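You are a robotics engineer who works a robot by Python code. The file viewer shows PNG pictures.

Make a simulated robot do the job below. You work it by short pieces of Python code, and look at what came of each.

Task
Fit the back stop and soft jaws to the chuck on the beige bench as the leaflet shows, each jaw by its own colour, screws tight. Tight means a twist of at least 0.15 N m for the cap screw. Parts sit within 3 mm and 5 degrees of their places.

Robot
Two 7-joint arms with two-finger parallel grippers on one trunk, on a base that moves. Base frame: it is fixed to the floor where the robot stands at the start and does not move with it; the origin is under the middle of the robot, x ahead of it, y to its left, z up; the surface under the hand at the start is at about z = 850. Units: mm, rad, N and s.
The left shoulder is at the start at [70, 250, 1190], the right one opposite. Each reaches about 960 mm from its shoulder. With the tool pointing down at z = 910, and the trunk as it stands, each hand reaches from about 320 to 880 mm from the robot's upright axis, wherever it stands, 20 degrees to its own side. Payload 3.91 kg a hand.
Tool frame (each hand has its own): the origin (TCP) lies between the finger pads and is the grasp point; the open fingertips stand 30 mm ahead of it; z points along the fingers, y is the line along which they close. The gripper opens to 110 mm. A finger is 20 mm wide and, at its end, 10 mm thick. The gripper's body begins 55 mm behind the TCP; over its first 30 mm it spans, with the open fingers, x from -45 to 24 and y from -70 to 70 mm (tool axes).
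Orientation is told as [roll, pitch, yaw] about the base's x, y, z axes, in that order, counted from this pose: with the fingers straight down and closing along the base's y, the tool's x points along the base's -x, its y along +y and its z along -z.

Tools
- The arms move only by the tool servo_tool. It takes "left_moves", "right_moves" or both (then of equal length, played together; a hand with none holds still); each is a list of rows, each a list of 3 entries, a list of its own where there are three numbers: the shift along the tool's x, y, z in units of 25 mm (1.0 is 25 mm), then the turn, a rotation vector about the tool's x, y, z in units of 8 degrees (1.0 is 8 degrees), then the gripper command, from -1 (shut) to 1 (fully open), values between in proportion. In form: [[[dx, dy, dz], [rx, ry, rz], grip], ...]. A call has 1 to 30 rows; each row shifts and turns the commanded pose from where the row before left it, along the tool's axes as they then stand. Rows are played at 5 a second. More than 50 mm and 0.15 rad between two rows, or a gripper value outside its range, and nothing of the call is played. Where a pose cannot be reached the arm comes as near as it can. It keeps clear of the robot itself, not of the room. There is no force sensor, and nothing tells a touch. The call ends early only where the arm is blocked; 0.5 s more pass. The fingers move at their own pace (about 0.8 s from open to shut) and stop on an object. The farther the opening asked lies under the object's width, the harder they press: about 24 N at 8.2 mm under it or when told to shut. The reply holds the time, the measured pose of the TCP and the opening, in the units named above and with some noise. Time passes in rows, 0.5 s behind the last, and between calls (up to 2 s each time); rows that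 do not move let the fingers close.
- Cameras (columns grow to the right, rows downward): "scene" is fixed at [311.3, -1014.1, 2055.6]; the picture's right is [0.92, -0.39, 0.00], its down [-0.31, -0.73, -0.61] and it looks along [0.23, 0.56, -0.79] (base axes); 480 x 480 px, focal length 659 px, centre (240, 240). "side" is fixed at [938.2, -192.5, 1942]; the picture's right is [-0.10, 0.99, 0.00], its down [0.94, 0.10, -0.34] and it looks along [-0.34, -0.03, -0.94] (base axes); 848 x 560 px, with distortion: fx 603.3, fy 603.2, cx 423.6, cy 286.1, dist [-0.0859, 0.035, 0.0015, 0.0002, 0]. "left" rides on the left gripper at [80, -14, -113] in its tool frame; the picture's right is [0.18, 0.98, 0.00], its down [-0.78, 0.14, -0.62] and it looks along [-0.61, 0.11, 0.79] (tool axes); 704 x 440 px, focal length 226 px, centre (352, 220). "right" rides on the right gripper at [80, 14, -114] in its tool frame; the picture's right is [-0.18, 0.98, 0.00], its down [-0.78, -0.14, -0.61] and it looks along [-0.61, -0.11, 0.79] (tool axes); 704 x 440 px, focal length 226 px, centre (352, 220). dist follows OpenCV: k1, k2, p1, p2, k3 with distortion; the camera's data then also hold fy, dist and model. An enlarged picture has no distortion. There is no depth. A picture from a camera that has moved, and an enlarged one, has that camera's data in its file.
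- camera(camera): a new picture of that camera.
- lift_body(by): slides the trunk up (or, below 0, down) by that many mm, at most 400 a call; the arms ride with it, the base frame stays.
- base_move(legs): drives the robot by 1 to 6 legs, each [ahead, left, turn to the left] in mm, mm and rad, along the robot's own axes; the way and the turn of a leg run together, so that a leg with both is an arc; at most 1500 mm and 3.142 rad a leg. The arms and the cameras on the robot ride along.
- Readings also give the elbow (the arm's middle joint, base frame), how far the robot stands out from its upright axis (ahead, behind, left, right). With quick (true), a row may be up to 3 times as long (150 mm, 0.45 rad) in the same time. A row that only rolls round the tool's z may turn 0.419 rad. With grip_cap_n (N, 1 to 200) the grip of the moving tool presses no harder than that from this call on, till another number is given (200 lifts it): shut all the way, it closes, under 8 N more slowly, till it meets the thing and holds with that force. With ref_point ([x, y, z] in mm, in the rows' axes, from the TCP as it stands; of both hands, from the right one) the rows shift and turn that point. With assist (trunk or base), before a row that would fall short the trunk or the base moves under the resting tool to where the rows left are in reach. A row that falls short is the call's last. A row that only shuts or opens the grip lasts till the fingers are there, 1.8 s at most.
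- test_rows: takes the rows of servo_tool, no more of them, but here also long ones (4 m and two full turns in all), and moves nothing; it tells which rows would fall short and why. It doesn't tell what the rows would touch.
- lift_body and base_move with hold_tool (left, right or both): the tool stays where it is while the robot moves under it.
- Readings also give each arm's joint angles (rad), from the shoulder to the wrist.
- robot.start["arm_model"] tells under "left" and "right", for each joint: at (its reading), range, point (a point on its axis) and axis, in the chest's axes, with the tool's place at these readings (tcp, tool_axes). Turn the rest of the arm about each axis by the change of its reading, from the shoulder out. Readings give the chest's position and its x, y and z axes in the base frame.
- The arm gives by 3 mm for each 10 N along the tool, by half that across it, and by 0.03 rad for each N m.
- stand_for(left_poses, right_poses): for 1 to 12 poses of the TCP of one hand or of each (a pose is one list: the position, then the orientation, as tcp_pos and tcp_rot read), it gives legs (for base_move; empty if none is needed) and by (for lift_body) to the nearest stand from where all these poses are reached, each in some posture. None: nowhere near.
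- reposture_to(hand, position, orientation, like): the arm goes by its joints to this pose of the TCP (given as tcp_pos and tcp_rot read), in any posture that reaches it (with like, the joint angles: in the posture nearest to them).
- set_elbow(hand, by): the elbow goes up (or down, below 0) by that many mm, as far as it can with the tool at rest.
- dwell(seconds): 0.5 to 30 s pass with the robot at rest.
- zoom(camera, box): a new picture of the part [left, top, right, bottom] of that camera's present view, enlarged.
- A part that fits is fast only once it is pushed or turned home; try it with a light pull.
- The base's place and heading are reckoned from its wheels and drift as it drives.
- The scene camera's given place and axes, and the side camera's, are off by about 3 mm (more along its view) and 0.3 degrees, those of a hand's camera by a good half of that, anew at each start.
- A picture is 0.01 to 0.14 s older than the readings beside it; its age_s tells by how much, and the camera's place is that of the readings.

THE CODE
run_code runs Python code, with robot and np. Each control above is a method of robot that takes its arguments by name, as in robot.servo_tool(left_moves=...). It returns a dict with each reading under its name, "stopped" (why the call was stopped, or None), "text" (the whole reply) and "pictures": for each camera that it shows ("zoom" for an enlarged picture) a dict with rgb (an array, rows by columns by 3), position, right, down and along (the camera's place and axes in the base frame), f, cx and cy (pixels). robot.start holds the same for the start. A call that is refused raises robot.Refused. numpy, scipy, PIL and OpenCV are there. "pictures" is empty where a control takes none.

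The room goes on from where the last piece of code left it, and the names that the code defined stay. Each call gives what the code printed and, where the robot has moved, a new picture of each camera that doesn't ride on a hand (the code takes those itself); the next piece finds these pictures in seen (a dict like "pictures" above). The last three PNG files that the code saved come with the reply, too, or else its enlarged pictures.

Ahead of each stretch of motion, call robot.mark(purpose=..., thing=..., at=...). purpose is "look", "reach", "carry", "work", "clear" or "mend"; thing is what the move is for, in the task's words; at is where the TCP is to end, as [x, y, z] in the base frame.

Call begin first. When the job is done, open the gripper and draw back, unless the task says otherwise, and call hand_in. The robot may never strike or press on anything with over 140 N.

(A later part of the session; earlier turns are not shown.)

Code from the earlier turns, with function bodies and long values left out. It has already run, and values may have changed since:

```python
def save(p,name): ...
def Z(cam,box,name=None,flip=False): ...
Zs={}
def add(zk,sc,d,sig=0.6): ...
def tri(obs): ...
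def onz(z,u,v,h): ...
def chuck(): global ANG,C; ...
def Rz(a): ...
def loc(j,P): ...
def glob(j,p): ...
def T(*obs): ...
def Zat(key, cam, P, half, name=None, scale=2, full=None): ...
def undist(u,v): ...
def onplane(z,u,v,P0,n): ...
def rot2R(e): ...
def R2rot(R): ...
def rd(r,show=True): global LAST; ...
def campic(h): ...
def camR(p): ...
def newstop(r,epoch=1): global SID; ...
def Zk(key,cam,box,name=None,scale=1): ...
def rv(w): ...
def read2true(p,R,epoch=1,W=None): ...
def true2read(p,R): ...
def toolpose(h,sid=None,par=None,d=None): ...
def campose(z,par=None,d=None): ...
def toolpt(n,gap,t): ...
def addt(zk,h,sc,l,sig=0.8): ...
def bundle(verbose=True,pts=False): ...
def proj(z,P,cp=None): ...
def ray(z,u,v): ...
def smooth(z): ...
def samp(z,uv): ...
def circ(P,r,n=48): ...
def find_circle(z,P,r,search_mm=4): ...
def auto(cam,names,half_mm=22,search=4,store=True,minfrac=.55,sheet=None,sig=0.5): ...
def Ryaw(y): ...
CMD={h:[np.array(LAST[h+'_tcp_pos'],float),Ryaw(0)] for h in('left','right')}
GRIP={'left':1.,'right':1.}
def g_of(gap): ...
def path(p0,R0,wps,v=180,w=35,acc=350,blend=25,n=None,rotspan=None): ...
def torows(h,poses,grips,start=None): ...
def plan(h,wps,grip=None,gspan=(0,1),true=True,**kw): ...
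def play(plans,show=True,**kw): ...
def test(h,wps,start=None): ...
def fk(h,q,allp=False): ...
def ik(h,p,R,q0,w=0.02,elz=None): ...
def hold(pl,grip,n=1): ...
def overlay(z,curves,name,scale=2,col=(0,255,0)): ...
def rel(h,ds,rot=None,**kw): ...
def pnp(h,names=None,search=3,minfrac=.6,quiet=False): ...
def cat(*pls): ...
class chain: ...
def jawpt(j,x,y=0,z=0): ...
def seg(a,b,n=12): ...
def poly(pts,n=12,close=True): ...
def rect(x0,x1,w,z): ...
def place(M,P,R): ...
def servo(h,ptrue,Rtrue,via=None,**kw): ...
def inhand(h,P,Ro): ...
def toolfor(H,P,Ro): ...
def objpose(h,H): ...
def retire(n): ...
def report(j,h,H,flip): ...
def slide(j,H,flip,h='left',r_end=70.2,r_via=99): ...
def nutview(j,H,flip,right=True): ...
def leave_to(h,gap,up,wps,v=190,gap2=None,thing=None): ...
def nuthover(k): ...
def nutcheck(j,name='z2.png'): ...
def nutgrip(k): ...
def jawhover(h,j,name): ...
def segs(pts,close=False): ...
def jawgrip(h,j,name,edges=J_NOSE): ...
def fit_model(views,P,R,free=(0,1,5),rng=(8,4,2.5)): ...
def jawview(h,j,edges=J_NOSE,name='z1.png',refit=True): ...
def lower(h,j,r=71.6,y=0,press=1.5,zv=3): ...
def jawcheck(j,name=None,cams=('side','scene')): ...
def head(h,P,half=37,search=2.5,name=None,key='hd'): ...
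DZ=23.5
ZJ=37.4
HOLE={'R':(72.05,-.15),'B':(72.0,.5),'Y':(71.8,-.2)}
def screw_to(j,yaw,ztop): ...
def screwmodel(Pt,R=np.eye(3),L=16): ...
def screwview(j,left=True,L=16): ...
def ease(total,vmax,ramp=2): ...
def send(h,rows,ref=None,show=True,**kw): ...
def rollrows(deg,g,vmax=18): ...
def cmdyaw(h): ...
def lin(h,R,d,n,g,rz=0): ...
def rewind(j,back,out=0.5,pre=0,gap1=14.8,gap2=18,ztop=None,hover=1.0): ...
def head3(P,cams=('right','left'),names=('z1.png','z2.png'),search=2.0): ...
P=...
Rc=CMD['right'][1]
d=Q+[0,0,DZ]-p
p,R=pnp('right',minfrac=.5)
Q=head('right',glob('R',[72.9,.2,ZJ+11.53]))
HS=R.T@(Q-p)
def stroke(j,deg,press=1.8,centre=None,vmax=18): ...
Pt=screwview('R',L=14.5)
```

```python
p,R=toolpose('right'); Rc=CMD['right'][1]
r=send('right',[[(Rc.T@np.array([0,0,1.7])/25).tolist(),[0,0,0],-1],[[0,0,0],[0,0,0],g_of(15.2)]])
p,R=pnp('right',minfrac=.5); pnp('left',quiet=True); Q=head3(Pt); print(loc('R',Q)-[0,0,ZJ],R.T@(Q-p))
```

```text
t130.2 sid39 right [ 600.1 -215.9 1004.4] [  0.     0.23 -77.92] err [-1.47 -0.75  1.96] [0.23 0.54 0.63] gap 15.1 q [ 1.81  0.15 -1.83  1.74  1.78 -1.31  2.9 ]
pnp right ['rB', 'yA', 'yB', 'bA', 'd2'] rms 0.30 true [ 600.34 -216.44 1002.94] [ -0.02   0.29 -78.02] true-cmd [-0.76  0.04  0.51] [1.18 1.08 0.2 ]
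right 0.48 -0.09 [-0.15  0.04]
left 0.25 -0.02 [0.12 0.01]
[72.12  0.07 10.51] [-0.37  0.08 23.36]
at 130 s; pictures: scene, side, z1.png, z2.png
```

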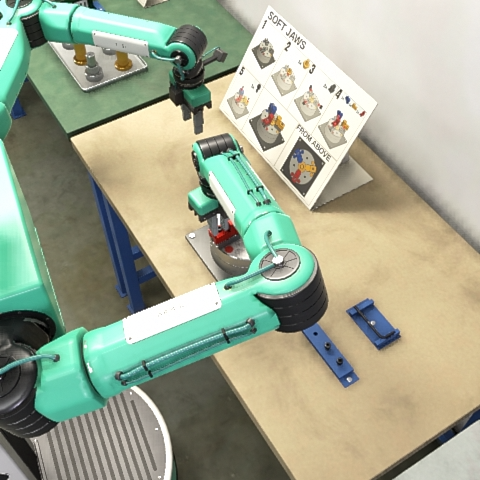

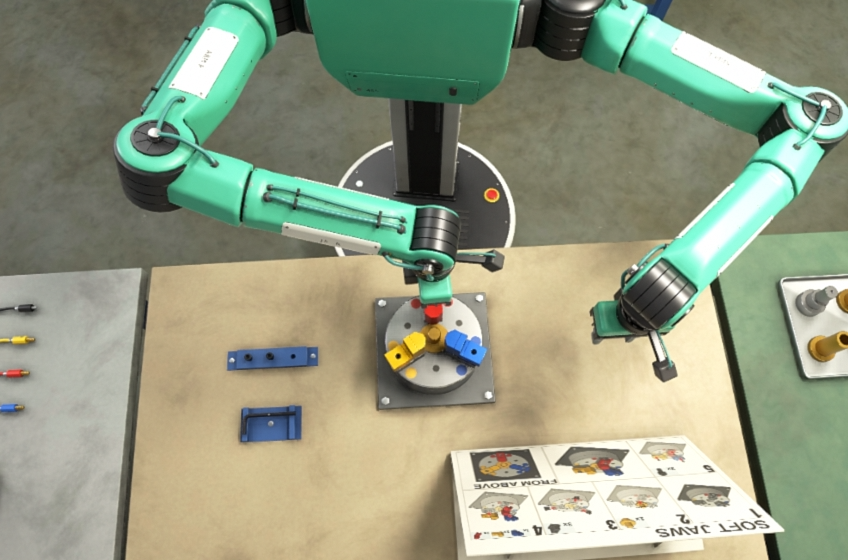

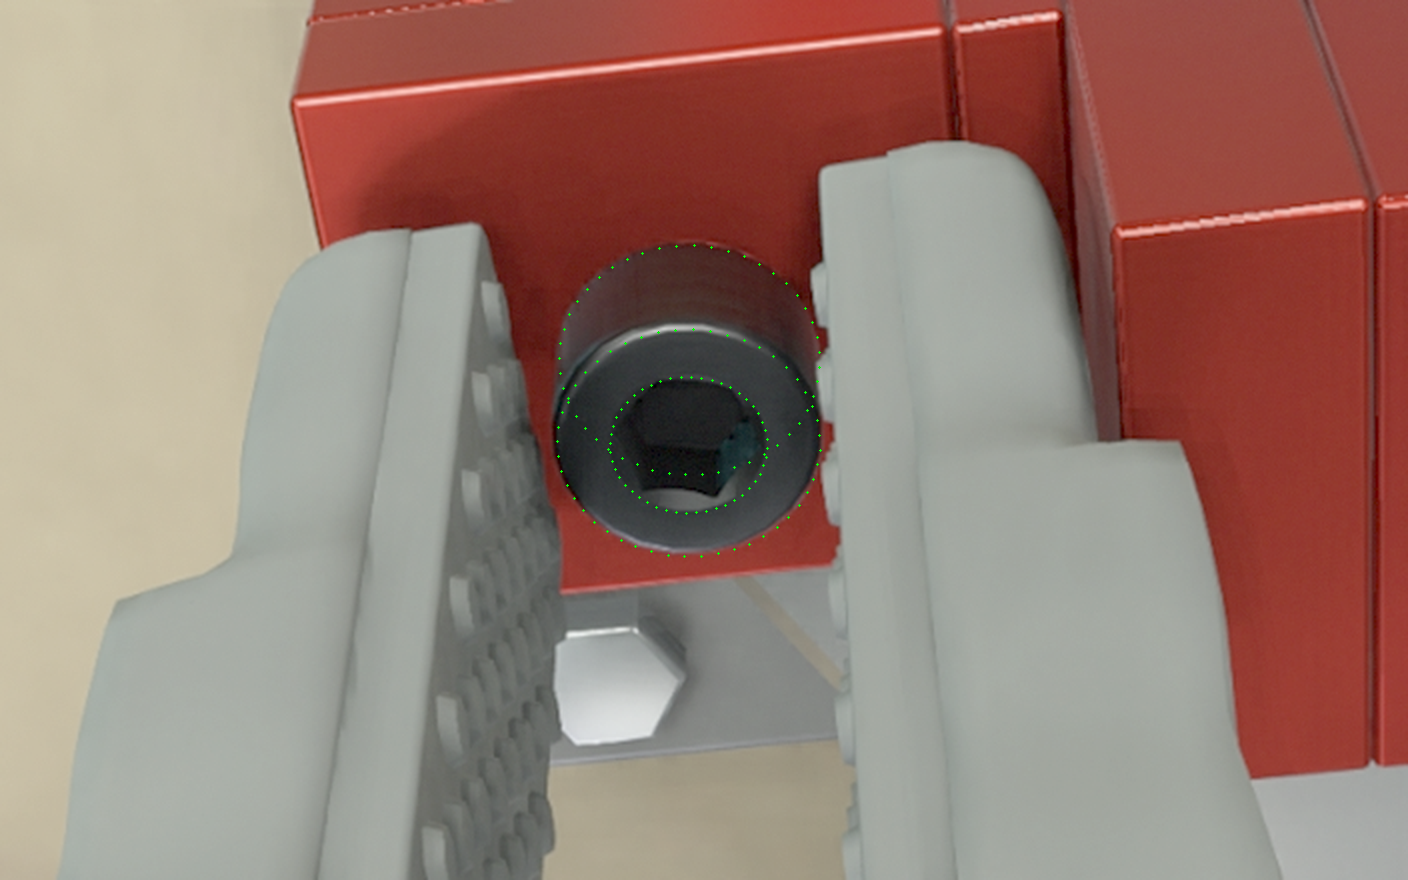

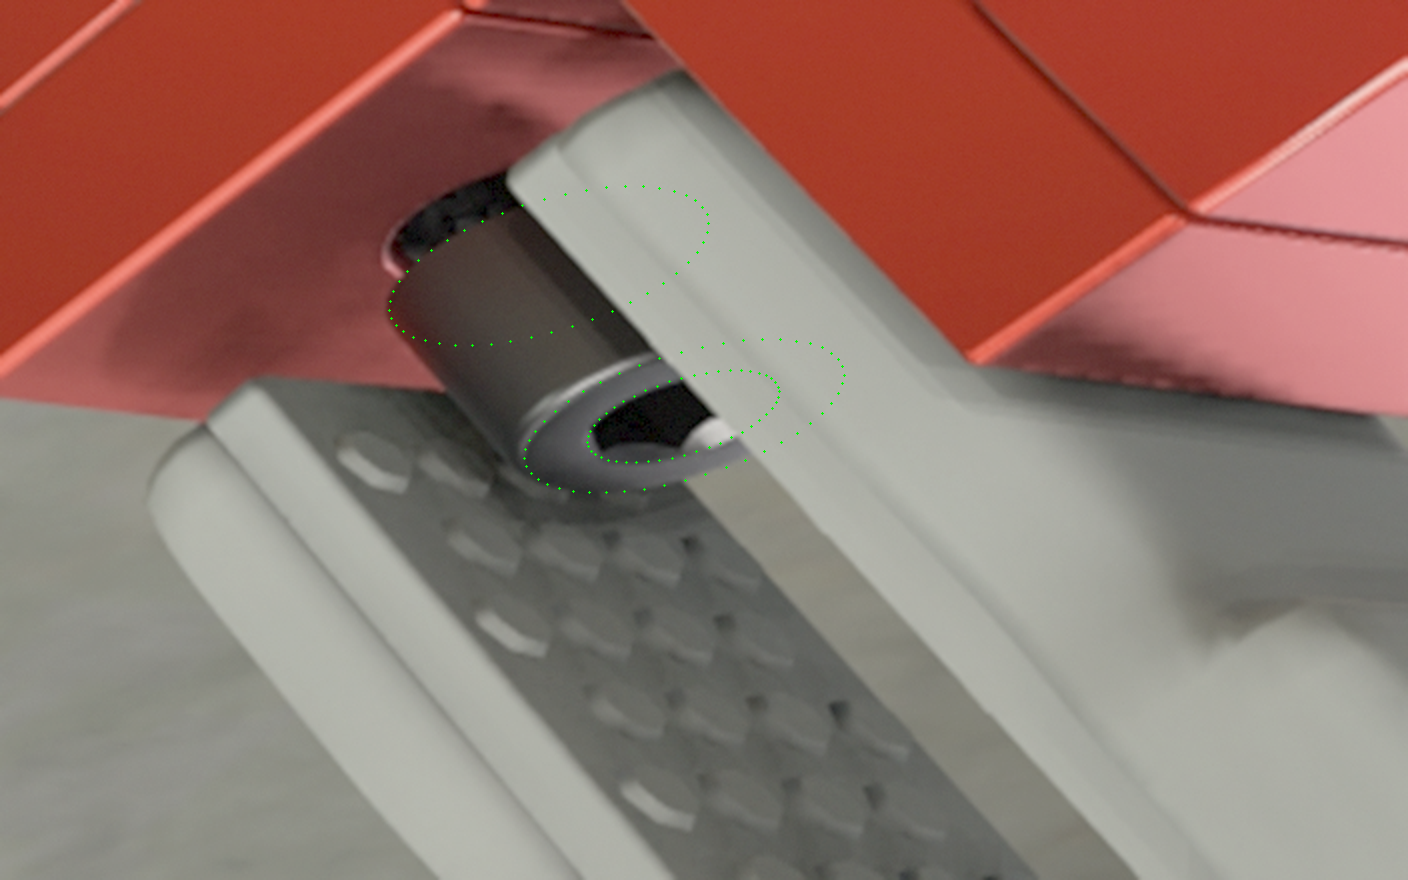

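```python
def rewind2(j,back,Q,gap1,gap2=18,nup=6,ndown=4):
    h='right'; p,R=toolpose(h); Rc=CMD[h][1]
    up=C[2]+ZJ+24.5+30-p[2]; w=np.array([1,1.6,2.4,4,6,4][:nup],float); w/=w.sum()
    rows=[[(Rc.T@np.array([0,0,up*x])/25).tolist(),[0,0,0],g_of(gap1)] for x in w]
    rows+=rollrows(-back,g_of(gap2),22); Rc=Rc@rv([0,0,-np.radians(back)])
    rows+=lin(h,Rc,Q+[0,0,DZ-.4]-p-[0,0,up],ndown,g_of(gap2))
    return send(h,rows)
r=rewind2('R',292,Q,15.2)
p,R=pnp('right',minfrac=.5); pnp('left',quiet=True); Q=head3(Q); print(loc('R',Q)-[0,0,ZJ],R.T@(Q-p))
```

```text
t135.7 sid40 right [ 601.9 -216.1 1001.7] [  -0.4    -0.34 -145.88] err [ 0.2  -0.71 -0.48] [-1.24  8.6   1.45] gap 17.9 q [ 1.62  0.18 -1.62  1.74  1.62 -1.52 -2.18]
pnp right ['rB', 'bA', 'd1', 'd2'] rms 0.21 true [ 601.22 -216.73 1002.19] [  -0.37   -0.34 -146.1 ] true-cmd [ 0.   -0.02  0.02] [-1.57  8.26 -1.16]
right 0.92 -0.02 [-0.15  0.05]
left 0.29 -0.0 [ 1.85 -0.11]
[70.77 -0.13 11.8 ] [ 0.84  0.06 21.32]
at 136 s; pictures: scene, side, z1.png, z2.png
```

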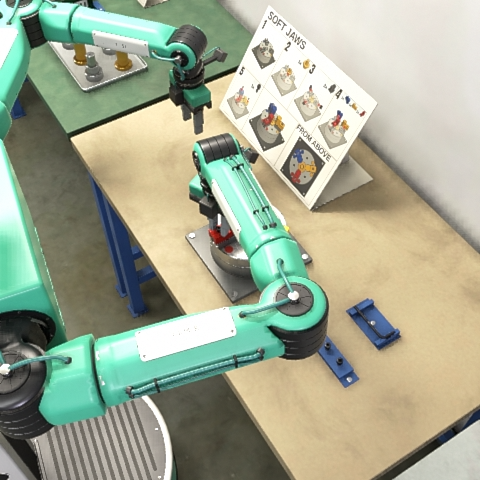

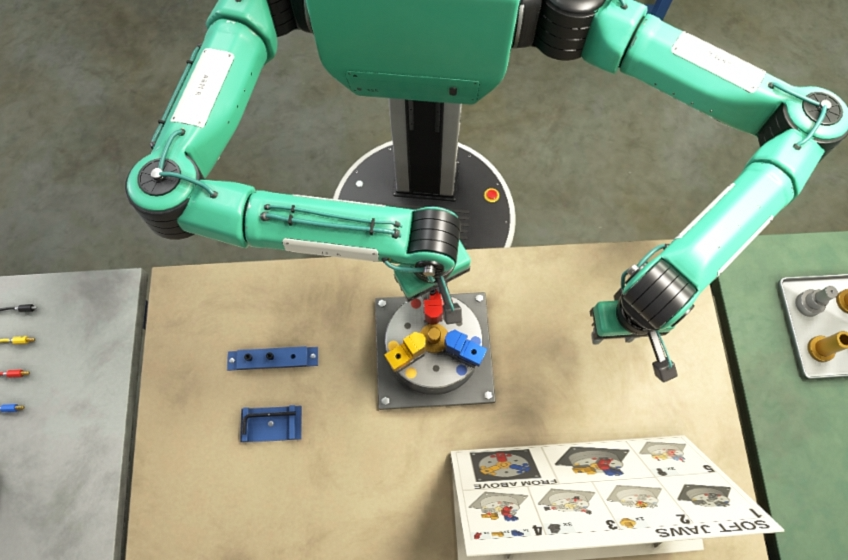

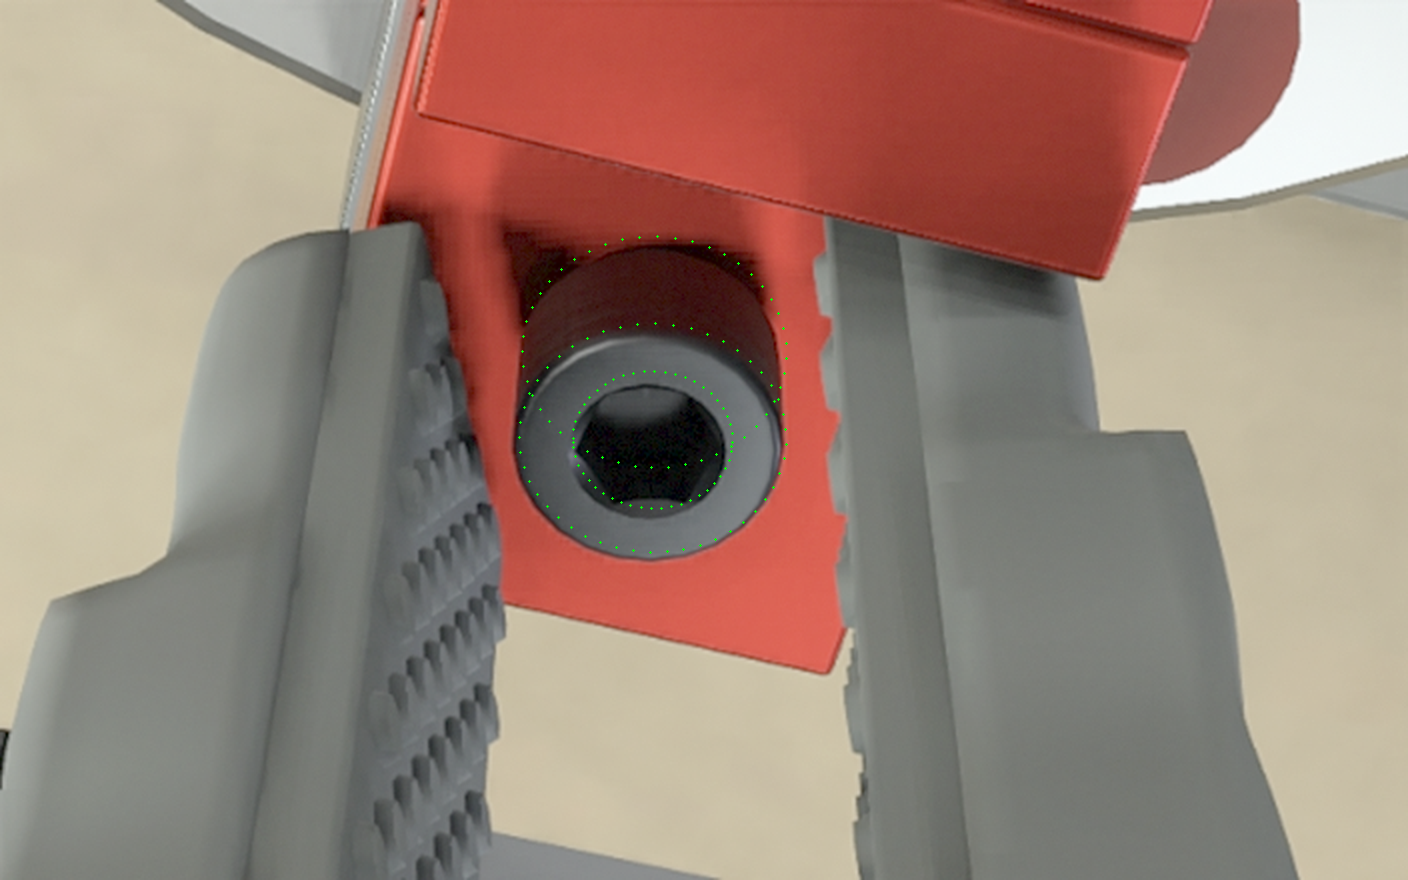

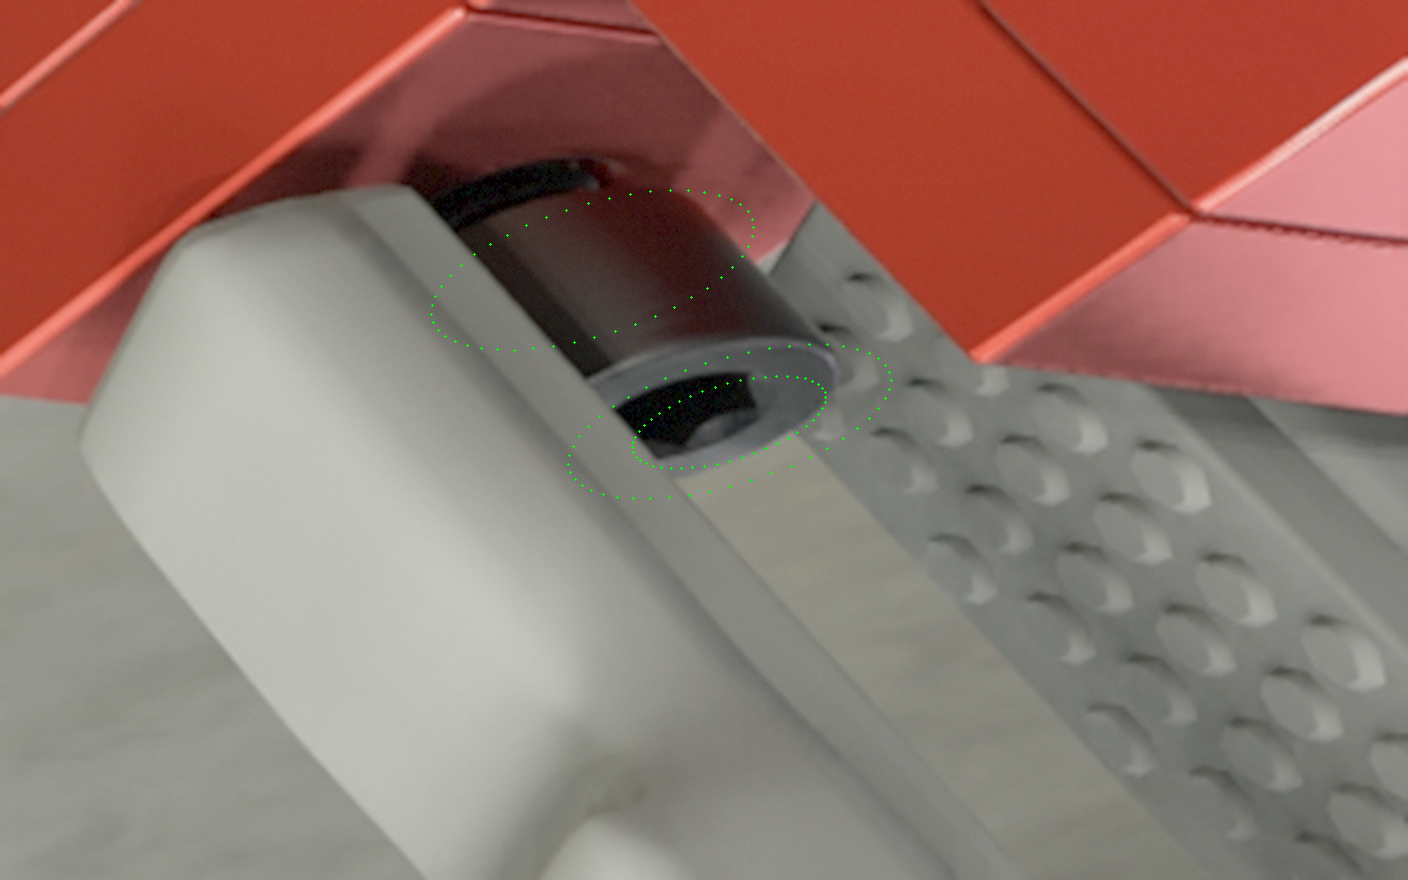

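```python
def regrip_stroke(j,zt,deg,press=1.8,vmax=18,view=True):
    global HS
    p,R=toolpose('right'); Q=head('right',glob(j,[*HOLE[j],ZJ+zt])); t=R.T@(Q-p); print('head',loc(j,Q)-[0,0,ZJ],'in tool',t)
    dx=t[0] if abs(t[0])>.6 else 0
    HS=np.array([t[0]-dx,0,t[2]])
    rows=[[[dx/25,t[1]/25,0],[0,0,0],GRIP['right']]] if (dx or abs(t[1])>.6) else []
    rows+=[[[0,0,0],[0,0,0],-1]]+[[[0,0,press/50],[0,0,1.5/8],-1]]*2+rollrows(deg-3,-1,vmax)
    r=send('right',rows,ref=[HS[0],0,0])
    return screwview(j,L=14.5)
Pt=regrip_stroke('R',10.5,292,press=2.2)
```

```text
head fit 0.83 -0.03
head [72.22 -0.06 10.5 ] in tool [-0.5  -0.48 22.63]
t140.7 sid41 right [ 601.7 -215.9 1000.8] [ -0.06   0.11 -78.09] err [ 0.52 -0.73  0.82] [-1.93  1.11 -2.36] gap 12.2 q [ 1.73  0.17 -1.74  1.74  1.7  -1.4   2.92]
pnp right ['rB', 'yA', 'yB', 'bA', 'd2'] rms 0.34 true [ 600.19 -216.86 1001.26] [  0.     0.14 -78.04] true-cmd [-0.51 -0.37  1.28] [-1.23  0.18 -0.18]
head top in jaw frame [72.39  0.65  9.56] axis [-0.  0.  1.]
at 141 s; pictures: scene, side, z1.png, z2.png
```

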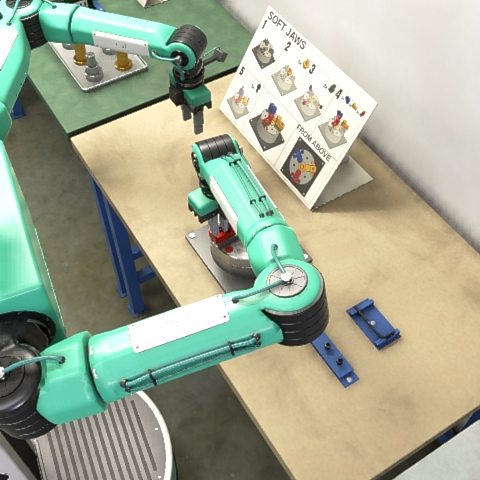

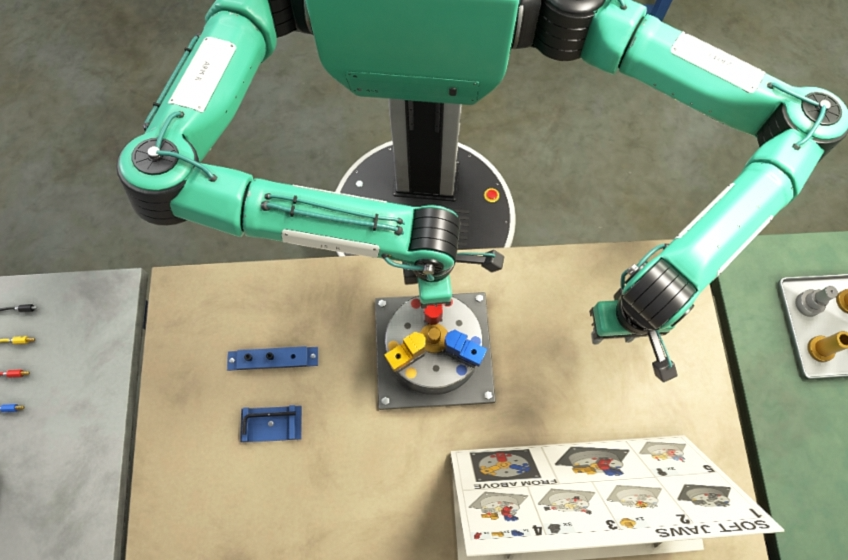

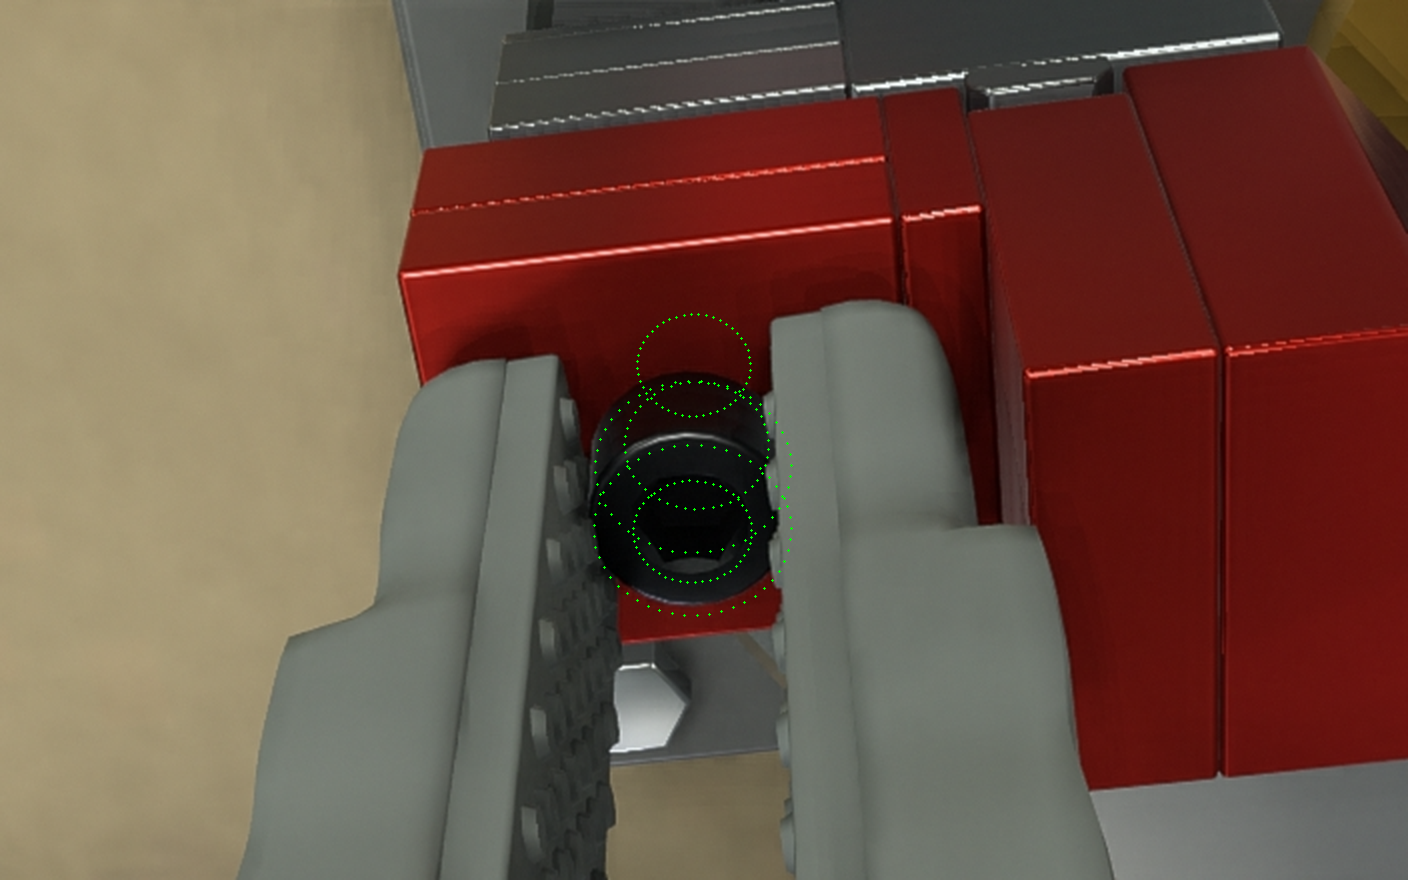

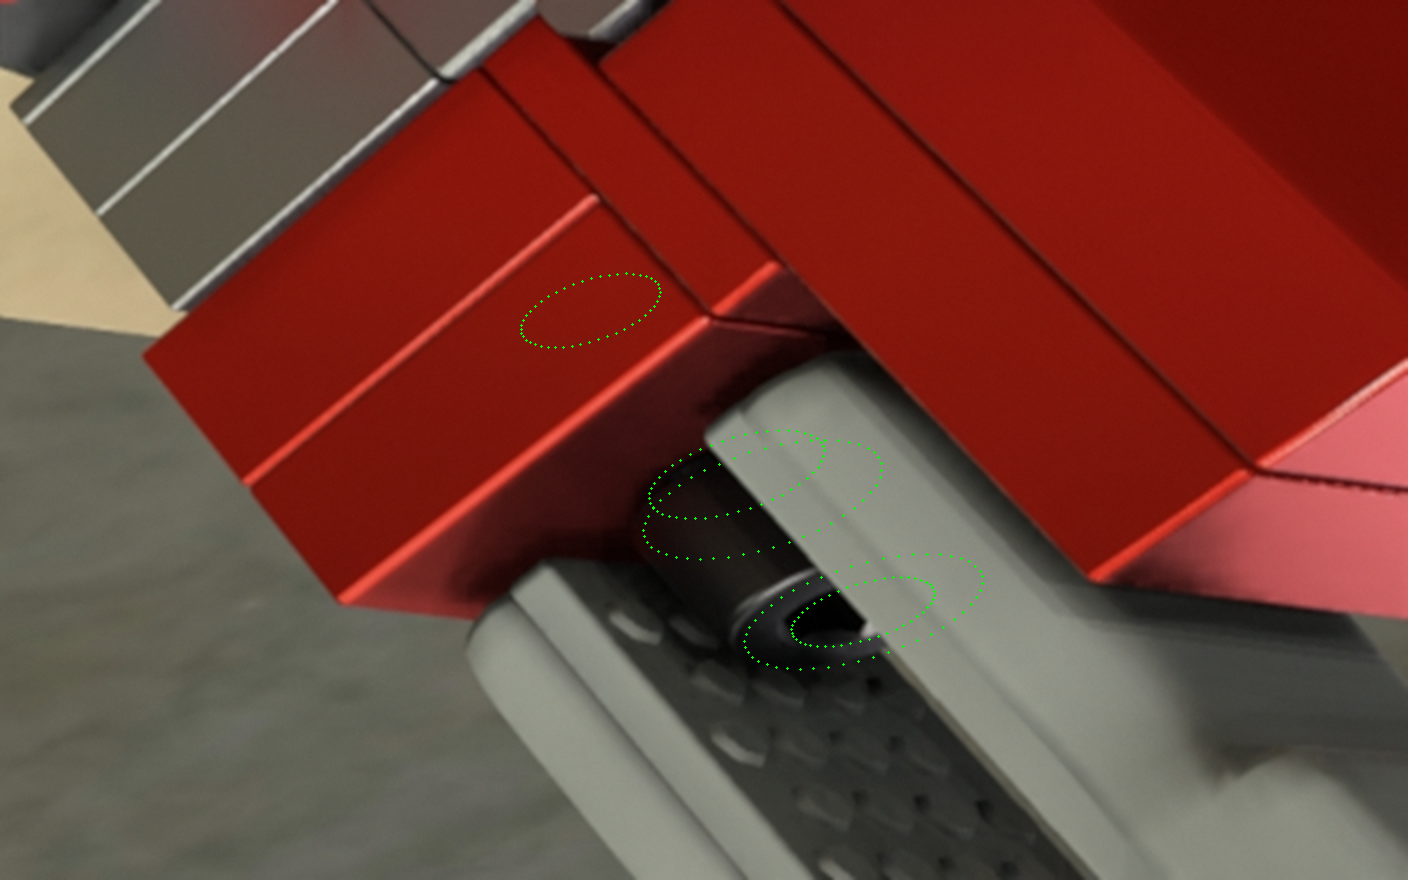

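```python
def release_rewind(j,zt,back,gap1=15.3,gap2=18):
    h='right'; p,R=toolpose(h); Rc=CMD[h][1]; lag=p-read2true(*CMD[h])[0]
    Q=glob(j,[*HOLE[j],ZJ+zt]); un=max(lag[2]-.3,0)
    rows=[[(Rc.T@np.array([0,0,un])/25).tolist(),[0,0,0],-1],[[0,0,0],[0,0,0],g_of(gap1)]]
    up=C[2]+ZJ+24.5+30-p[2]; w=np.array([1,1.6,2.4,4,6,4],float); w/=w.sum()
    rows+=[[(Rc.T@np.array([0,0,up*x])/25).tolist(),[0,0,0],g_of(gap1)] for x in w]
    rows+=rollrows(-back,g_of(gap2),22); Rc=Rc@rv([0,0,-np.radians(back)])
    rows+=lin(h,Rc,Q+[0,0,DZ-.2]-p-[0,0,up],4,g_of(gap2))
    r=send(h,rows); pnp('right',minfrac=.5); return r
HOLE['R']=(72.15,0.0)
release_rewind('R',9.5,292)
Pt=regrip_stroke('R',9.5,292,press=1.5)
```

```text
t146.8 sid42 right [ 602.2 -216.2 1000.6] [  -0.29   -0.17 -146.1 ] err [ 0.79 -1.27 -0.97] [-1.21  5.   -2.54] gap 18.0 q [ 1.61  0.18 -1.6   1.74  1.6  -1.54 -2.17]
pnp right ['rB', 'bA', 'd1', 'd2'] rms 0.18 true [ 600.69 -217.26 1000.97] [  -0.28   -0.16 -146.19] true-cmd [-0.24 -1.02 -0.61] [-1.23  4.76 -2.8 ]
head fit 0.88 -0.03
head [72.66 -0.06  9.5 ] in tool [-0.24 -0.85 22.4 ]
t152.0 sid43 right [ 600.  -214.7 1000.5] [  0.    -0.06 -78.09] err [-0.68 -0.59  0.42] [-4.66 -0.49 -2.37] gap 12.6 q [ 1.64  0.17 -1.64  1.74  1.62 -1.5   2.93]
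pnp right ['rB', 'yA', 'yB', 'bA', 'd2'] rms 0.27 true [ 599.83 -215.59 1000.12] [  0.02  -0.02 -78.11] true-cmd [-0.37 -0.16  0.04] [-3.99 -0.77 -1.36]
head top in jaw frame [72.55 -0.85  8.65] axis [ 0. -0.  1.]
at 152 s; pictures: scene, side, z1.png, z2.png
```

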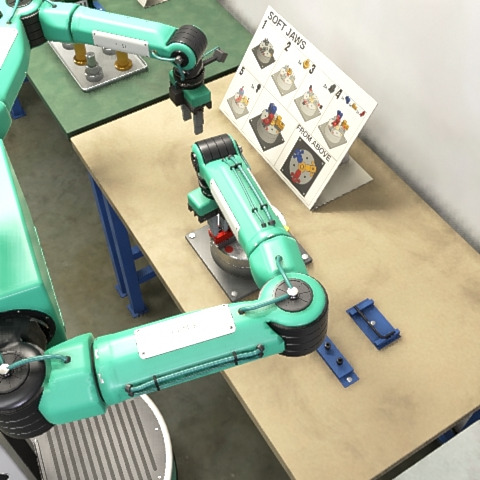

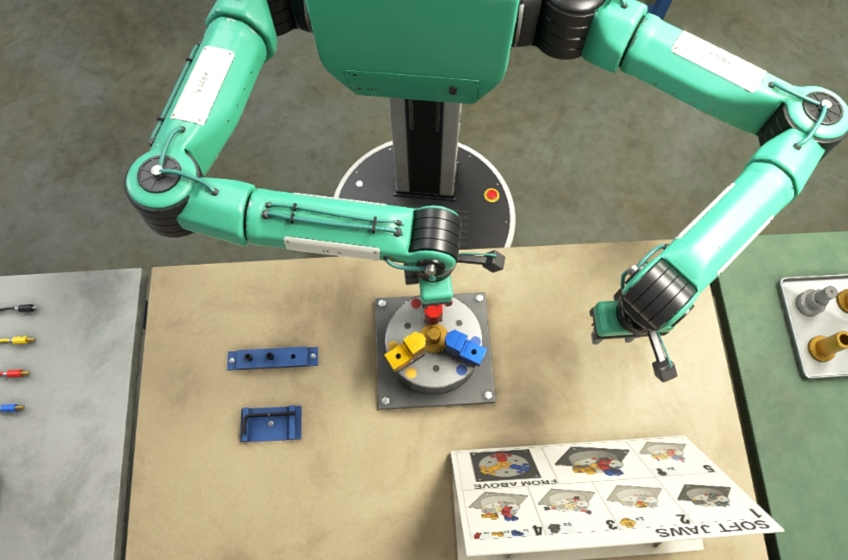

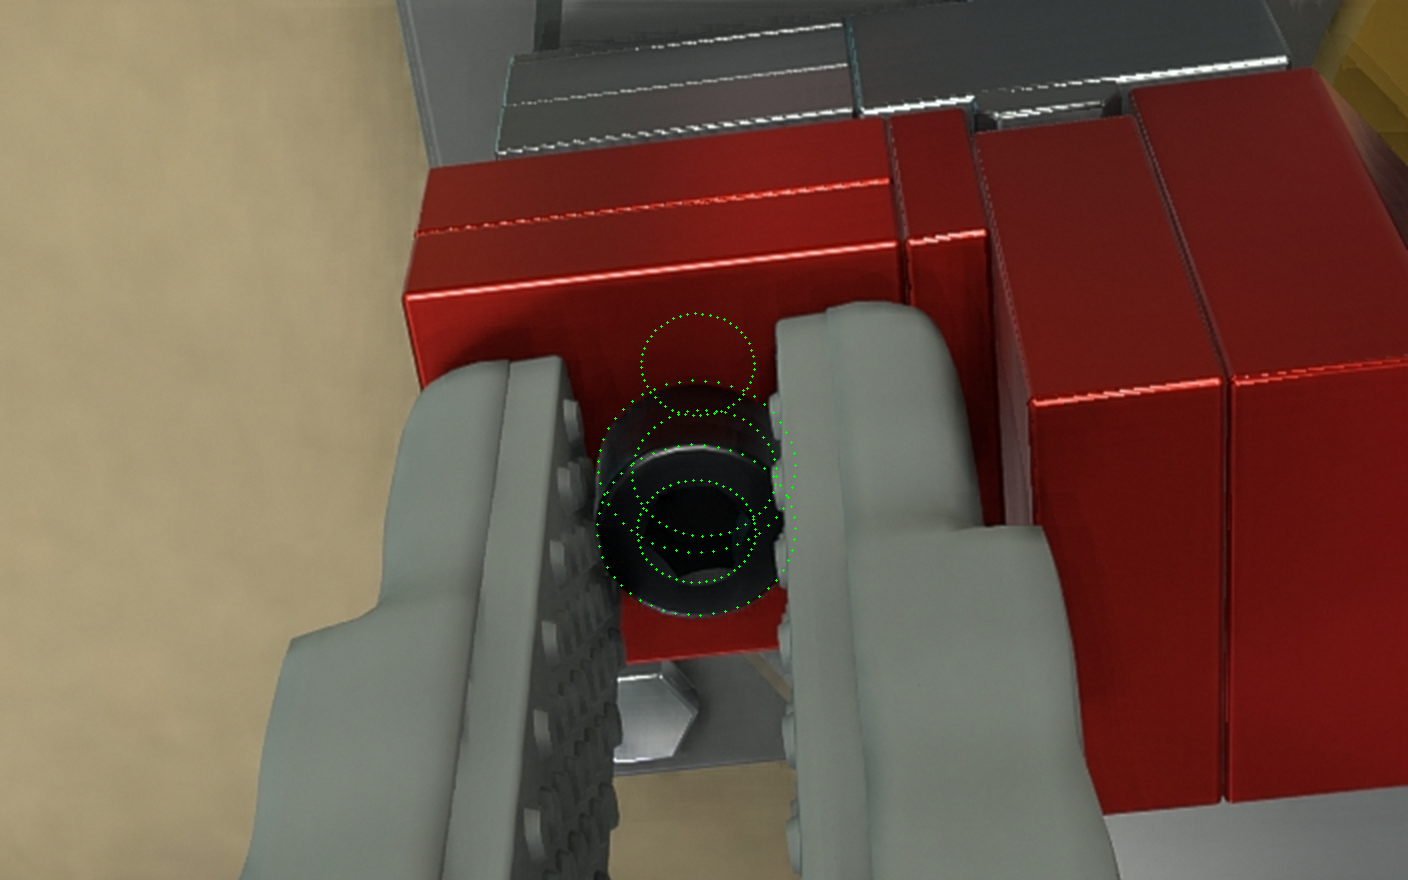

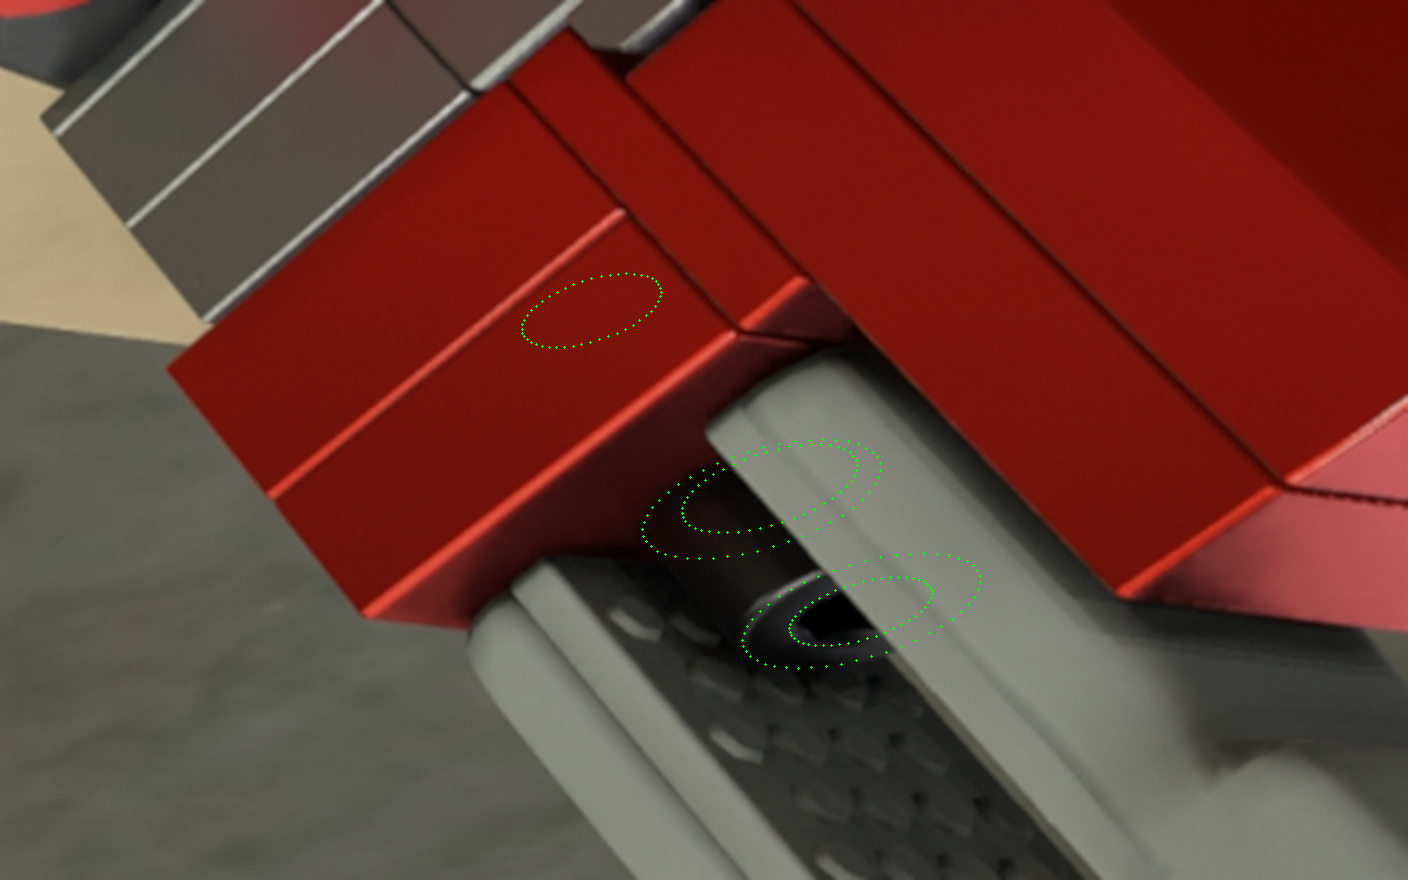

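```python
def hexcurve(Q,th,a=3.2,n=72):
    t=np.arange(n)*360/n; r=a/np.cos(np.radians((t%60)-30)); r=np.minimum(r,3.76); ang=np.radians(t+th)
    return Q+np.stack([r*np.cos(ang),r*np.sin(ang),-(3.78-r)],1)
def hexangle(Q,cam='right',name=None,z=None):
    """base-frame angle (mod 60) of the socket's corners"""
    z=z or Zat('hx',cam,Q,{'right':14,'left':10,'side':6,'scene':6}[cam])
    c,fr,dr,o=find_circle(z,Q,3.78,1.0); Q=onz(z,*c,Q[2])
    o_,_=campose(z); v=Q-o_; v[2]=0; v/=np.linalg.norm(v); best=[]
    for th in np.arange(0,60,1.):
        cu=hexcurve(Q,th,n=144); rad=cu-Q; rad[:,2]=0; rad/=np.linalg.norm(rad,axis=1)[:,None]; vis=rad@v>-.35
        e=(samp(z,proj(z,cu+rad*.12+[0,0,.12]))-samp(z,proj(z,cu-rad*.14))).mean(-1)
        best.append(np.clip(e[vis],-10,25).mean())
    b=np.array(best); f=(b*np.exp(2j*np.pi*np.arange(60)/60)).sum(); th=np.degrees(np.angle(f))/6%60
    if name:
        z2=dict(z); z2['rgb']=np.clip(255*(z['rgb']/255.)**.5,0,255).astype(np.uint8); overlay(z2,[hexcurve(Q,th,n=48)],name,1.5)
    print('hex',round(th,1),'argmax',b.argmax(),'contrast',round(b.max()-b.min(),1),'rel. to hand',round((th-np.degrees(R2rot(toolpose('right')[1])[2]))%60,1)); return th
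hexangle(Pt,name='z1.png')
release_rewind('R',8.55,292)
Q=head('right',glob('R',[*HOLE['R'],ZJ+8.55])); hexangle(Q,name='z2.png'); print(loc('R',Q),toolpose('right')[1].T@(Q-toolpose('right')[0]))
```

```text
hex 10.7 argmax 10 contrast 3.9 rel. to hand 28.8
t158.0 sid44 right [ 601.4 -214.1 1000.5] [  -0.4     0.11 -145.82] err [ 0.14  1.04 -0.38] [3.24 1.98 2.47] gap 18.4 q [ 1.55  0.18 -1.55  1.74  1.55 -1.58 -2.18]
pnp right ['rB', 'bA', 'd1', 'd2'] rms 0.19 true [ 600.12 -216.76 1000.95] [  -0.41    0.13 -145.87] true-cmd [-0.66 -0.3   0.07] [3.53 1.94 2.77]
head fit 0.88 -0.05
hex 13.9 argmax 11 contrast 8.1 rel. to hand 39.8
[73.13 -0.27 45.95] [-0.5  -0.45 23.33]
at 158 s; pictures: scene, side, z1.png, z2.png
```

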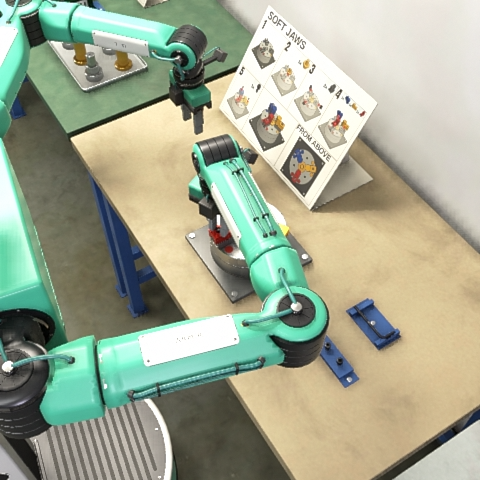

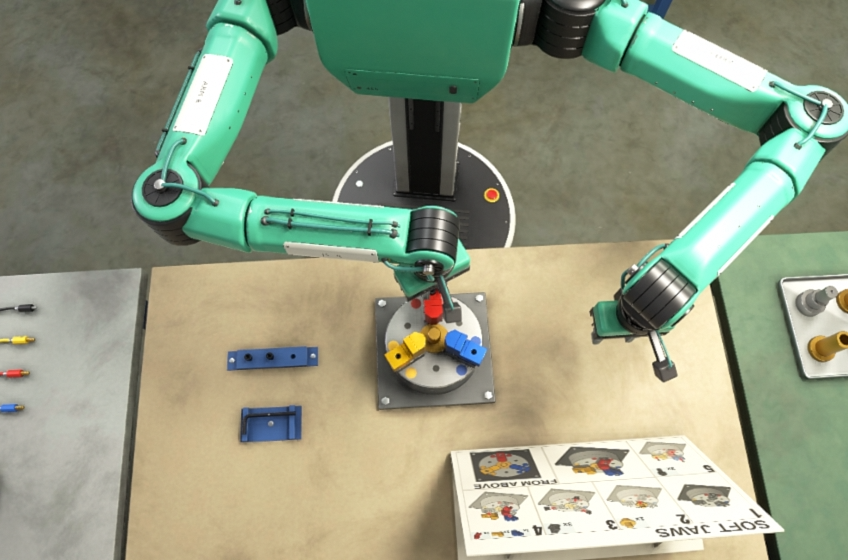

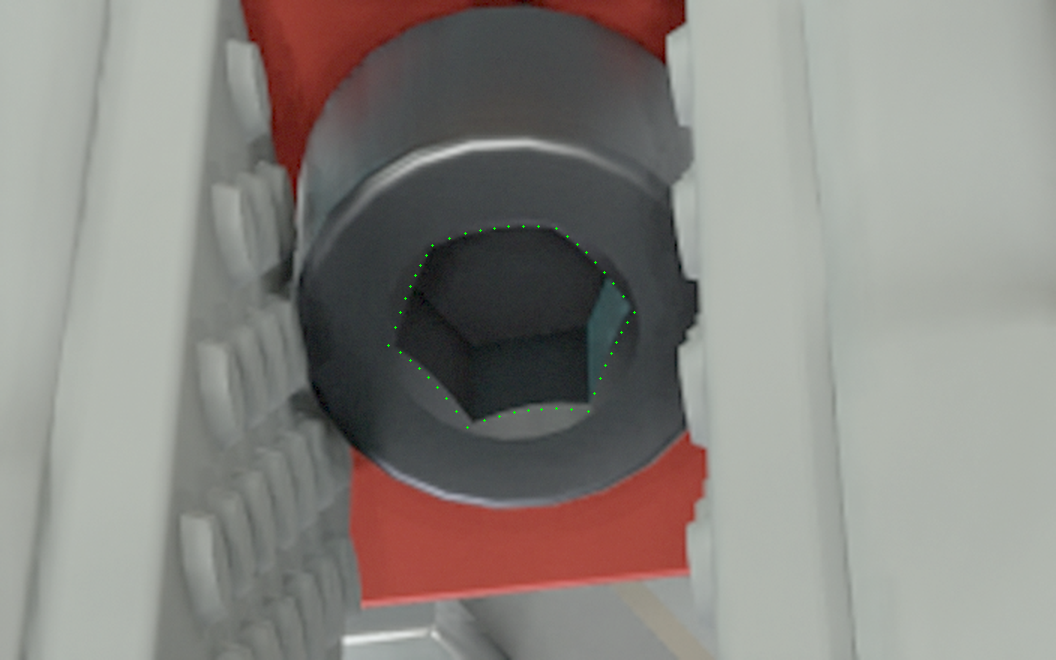

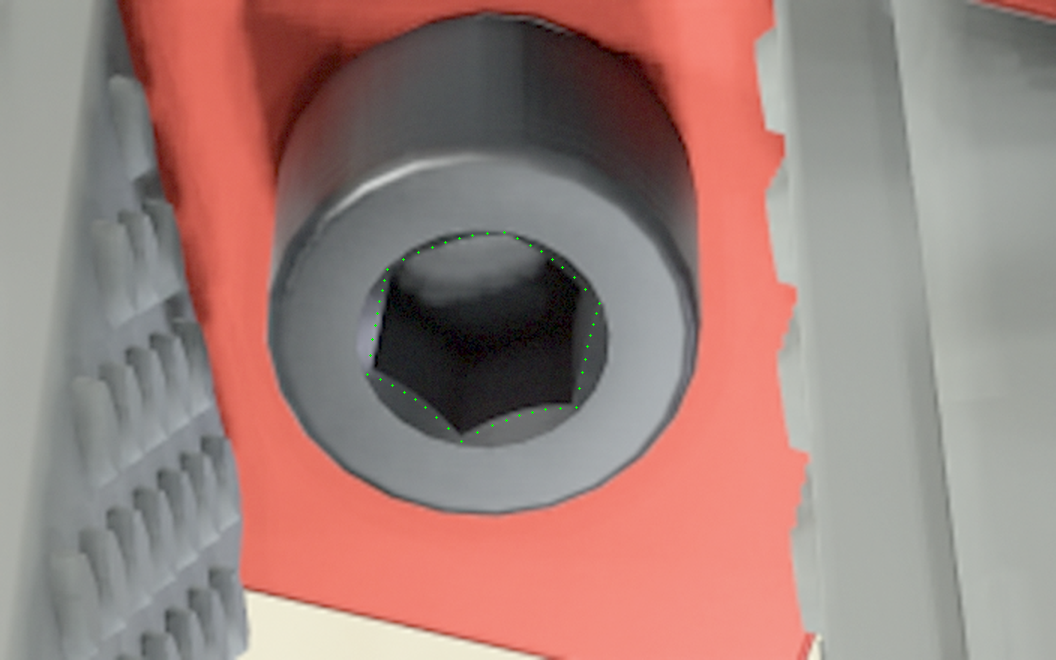

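```python
def hexcurve(Q,th,a=3.05,n=72):
    t=np.arange(n)*360/n; r=a/np.cos(np.radians((t%60)-30)); ang=np.radians(t+th)
    return Q+np.stack([r*np.cos(ang),r*np.sin(ang),-(3.78-r)],1)
def bright(z,g=.55):
    z2=dict(z); z2['rgb']=np.clip(255*(z['rgb']/255.)**g,0,255).astype(np.uint8); return z2
def headz(j,Q,name='z1.png'):
    """height along the right camera's ray that best fits the left picture"""
    o,_=campose(Zs['hd']); d=(Q-o)/(Q-o)[2]
    pnp('left',quiet=True); z=Zat('hl','left',Q,18); best=[]
    for dz in np.arange(-1.5,1.51,.1):
        P=Q+d*dz; s=0
        for r_ in(3.78,6.3):
            cu=circ(P,r_); rad=(cu-P)/r_; s+=np.minimum(np.linalg.norm(samp(z,proj(z,cu+rad*.3))-samp(z,proj(z,cu-rad*.3)),axis=-1),25).mean()
        best.append((s,dz))
    dz=max(best)[1]; P=Q+d*dz; overlay(bright(z),screwmodel(P)[:3],name); print('head',loc(j,P)-[0,0,ZJ]); return P
Q=headz('R',Q)
Zat('tmp','scene',glob('R',[75,0,35]),16,'z2.png')
```

```text
head [73.25 -0.24  8.35]
at 158 s; pictures: z1.png, z2.png
```

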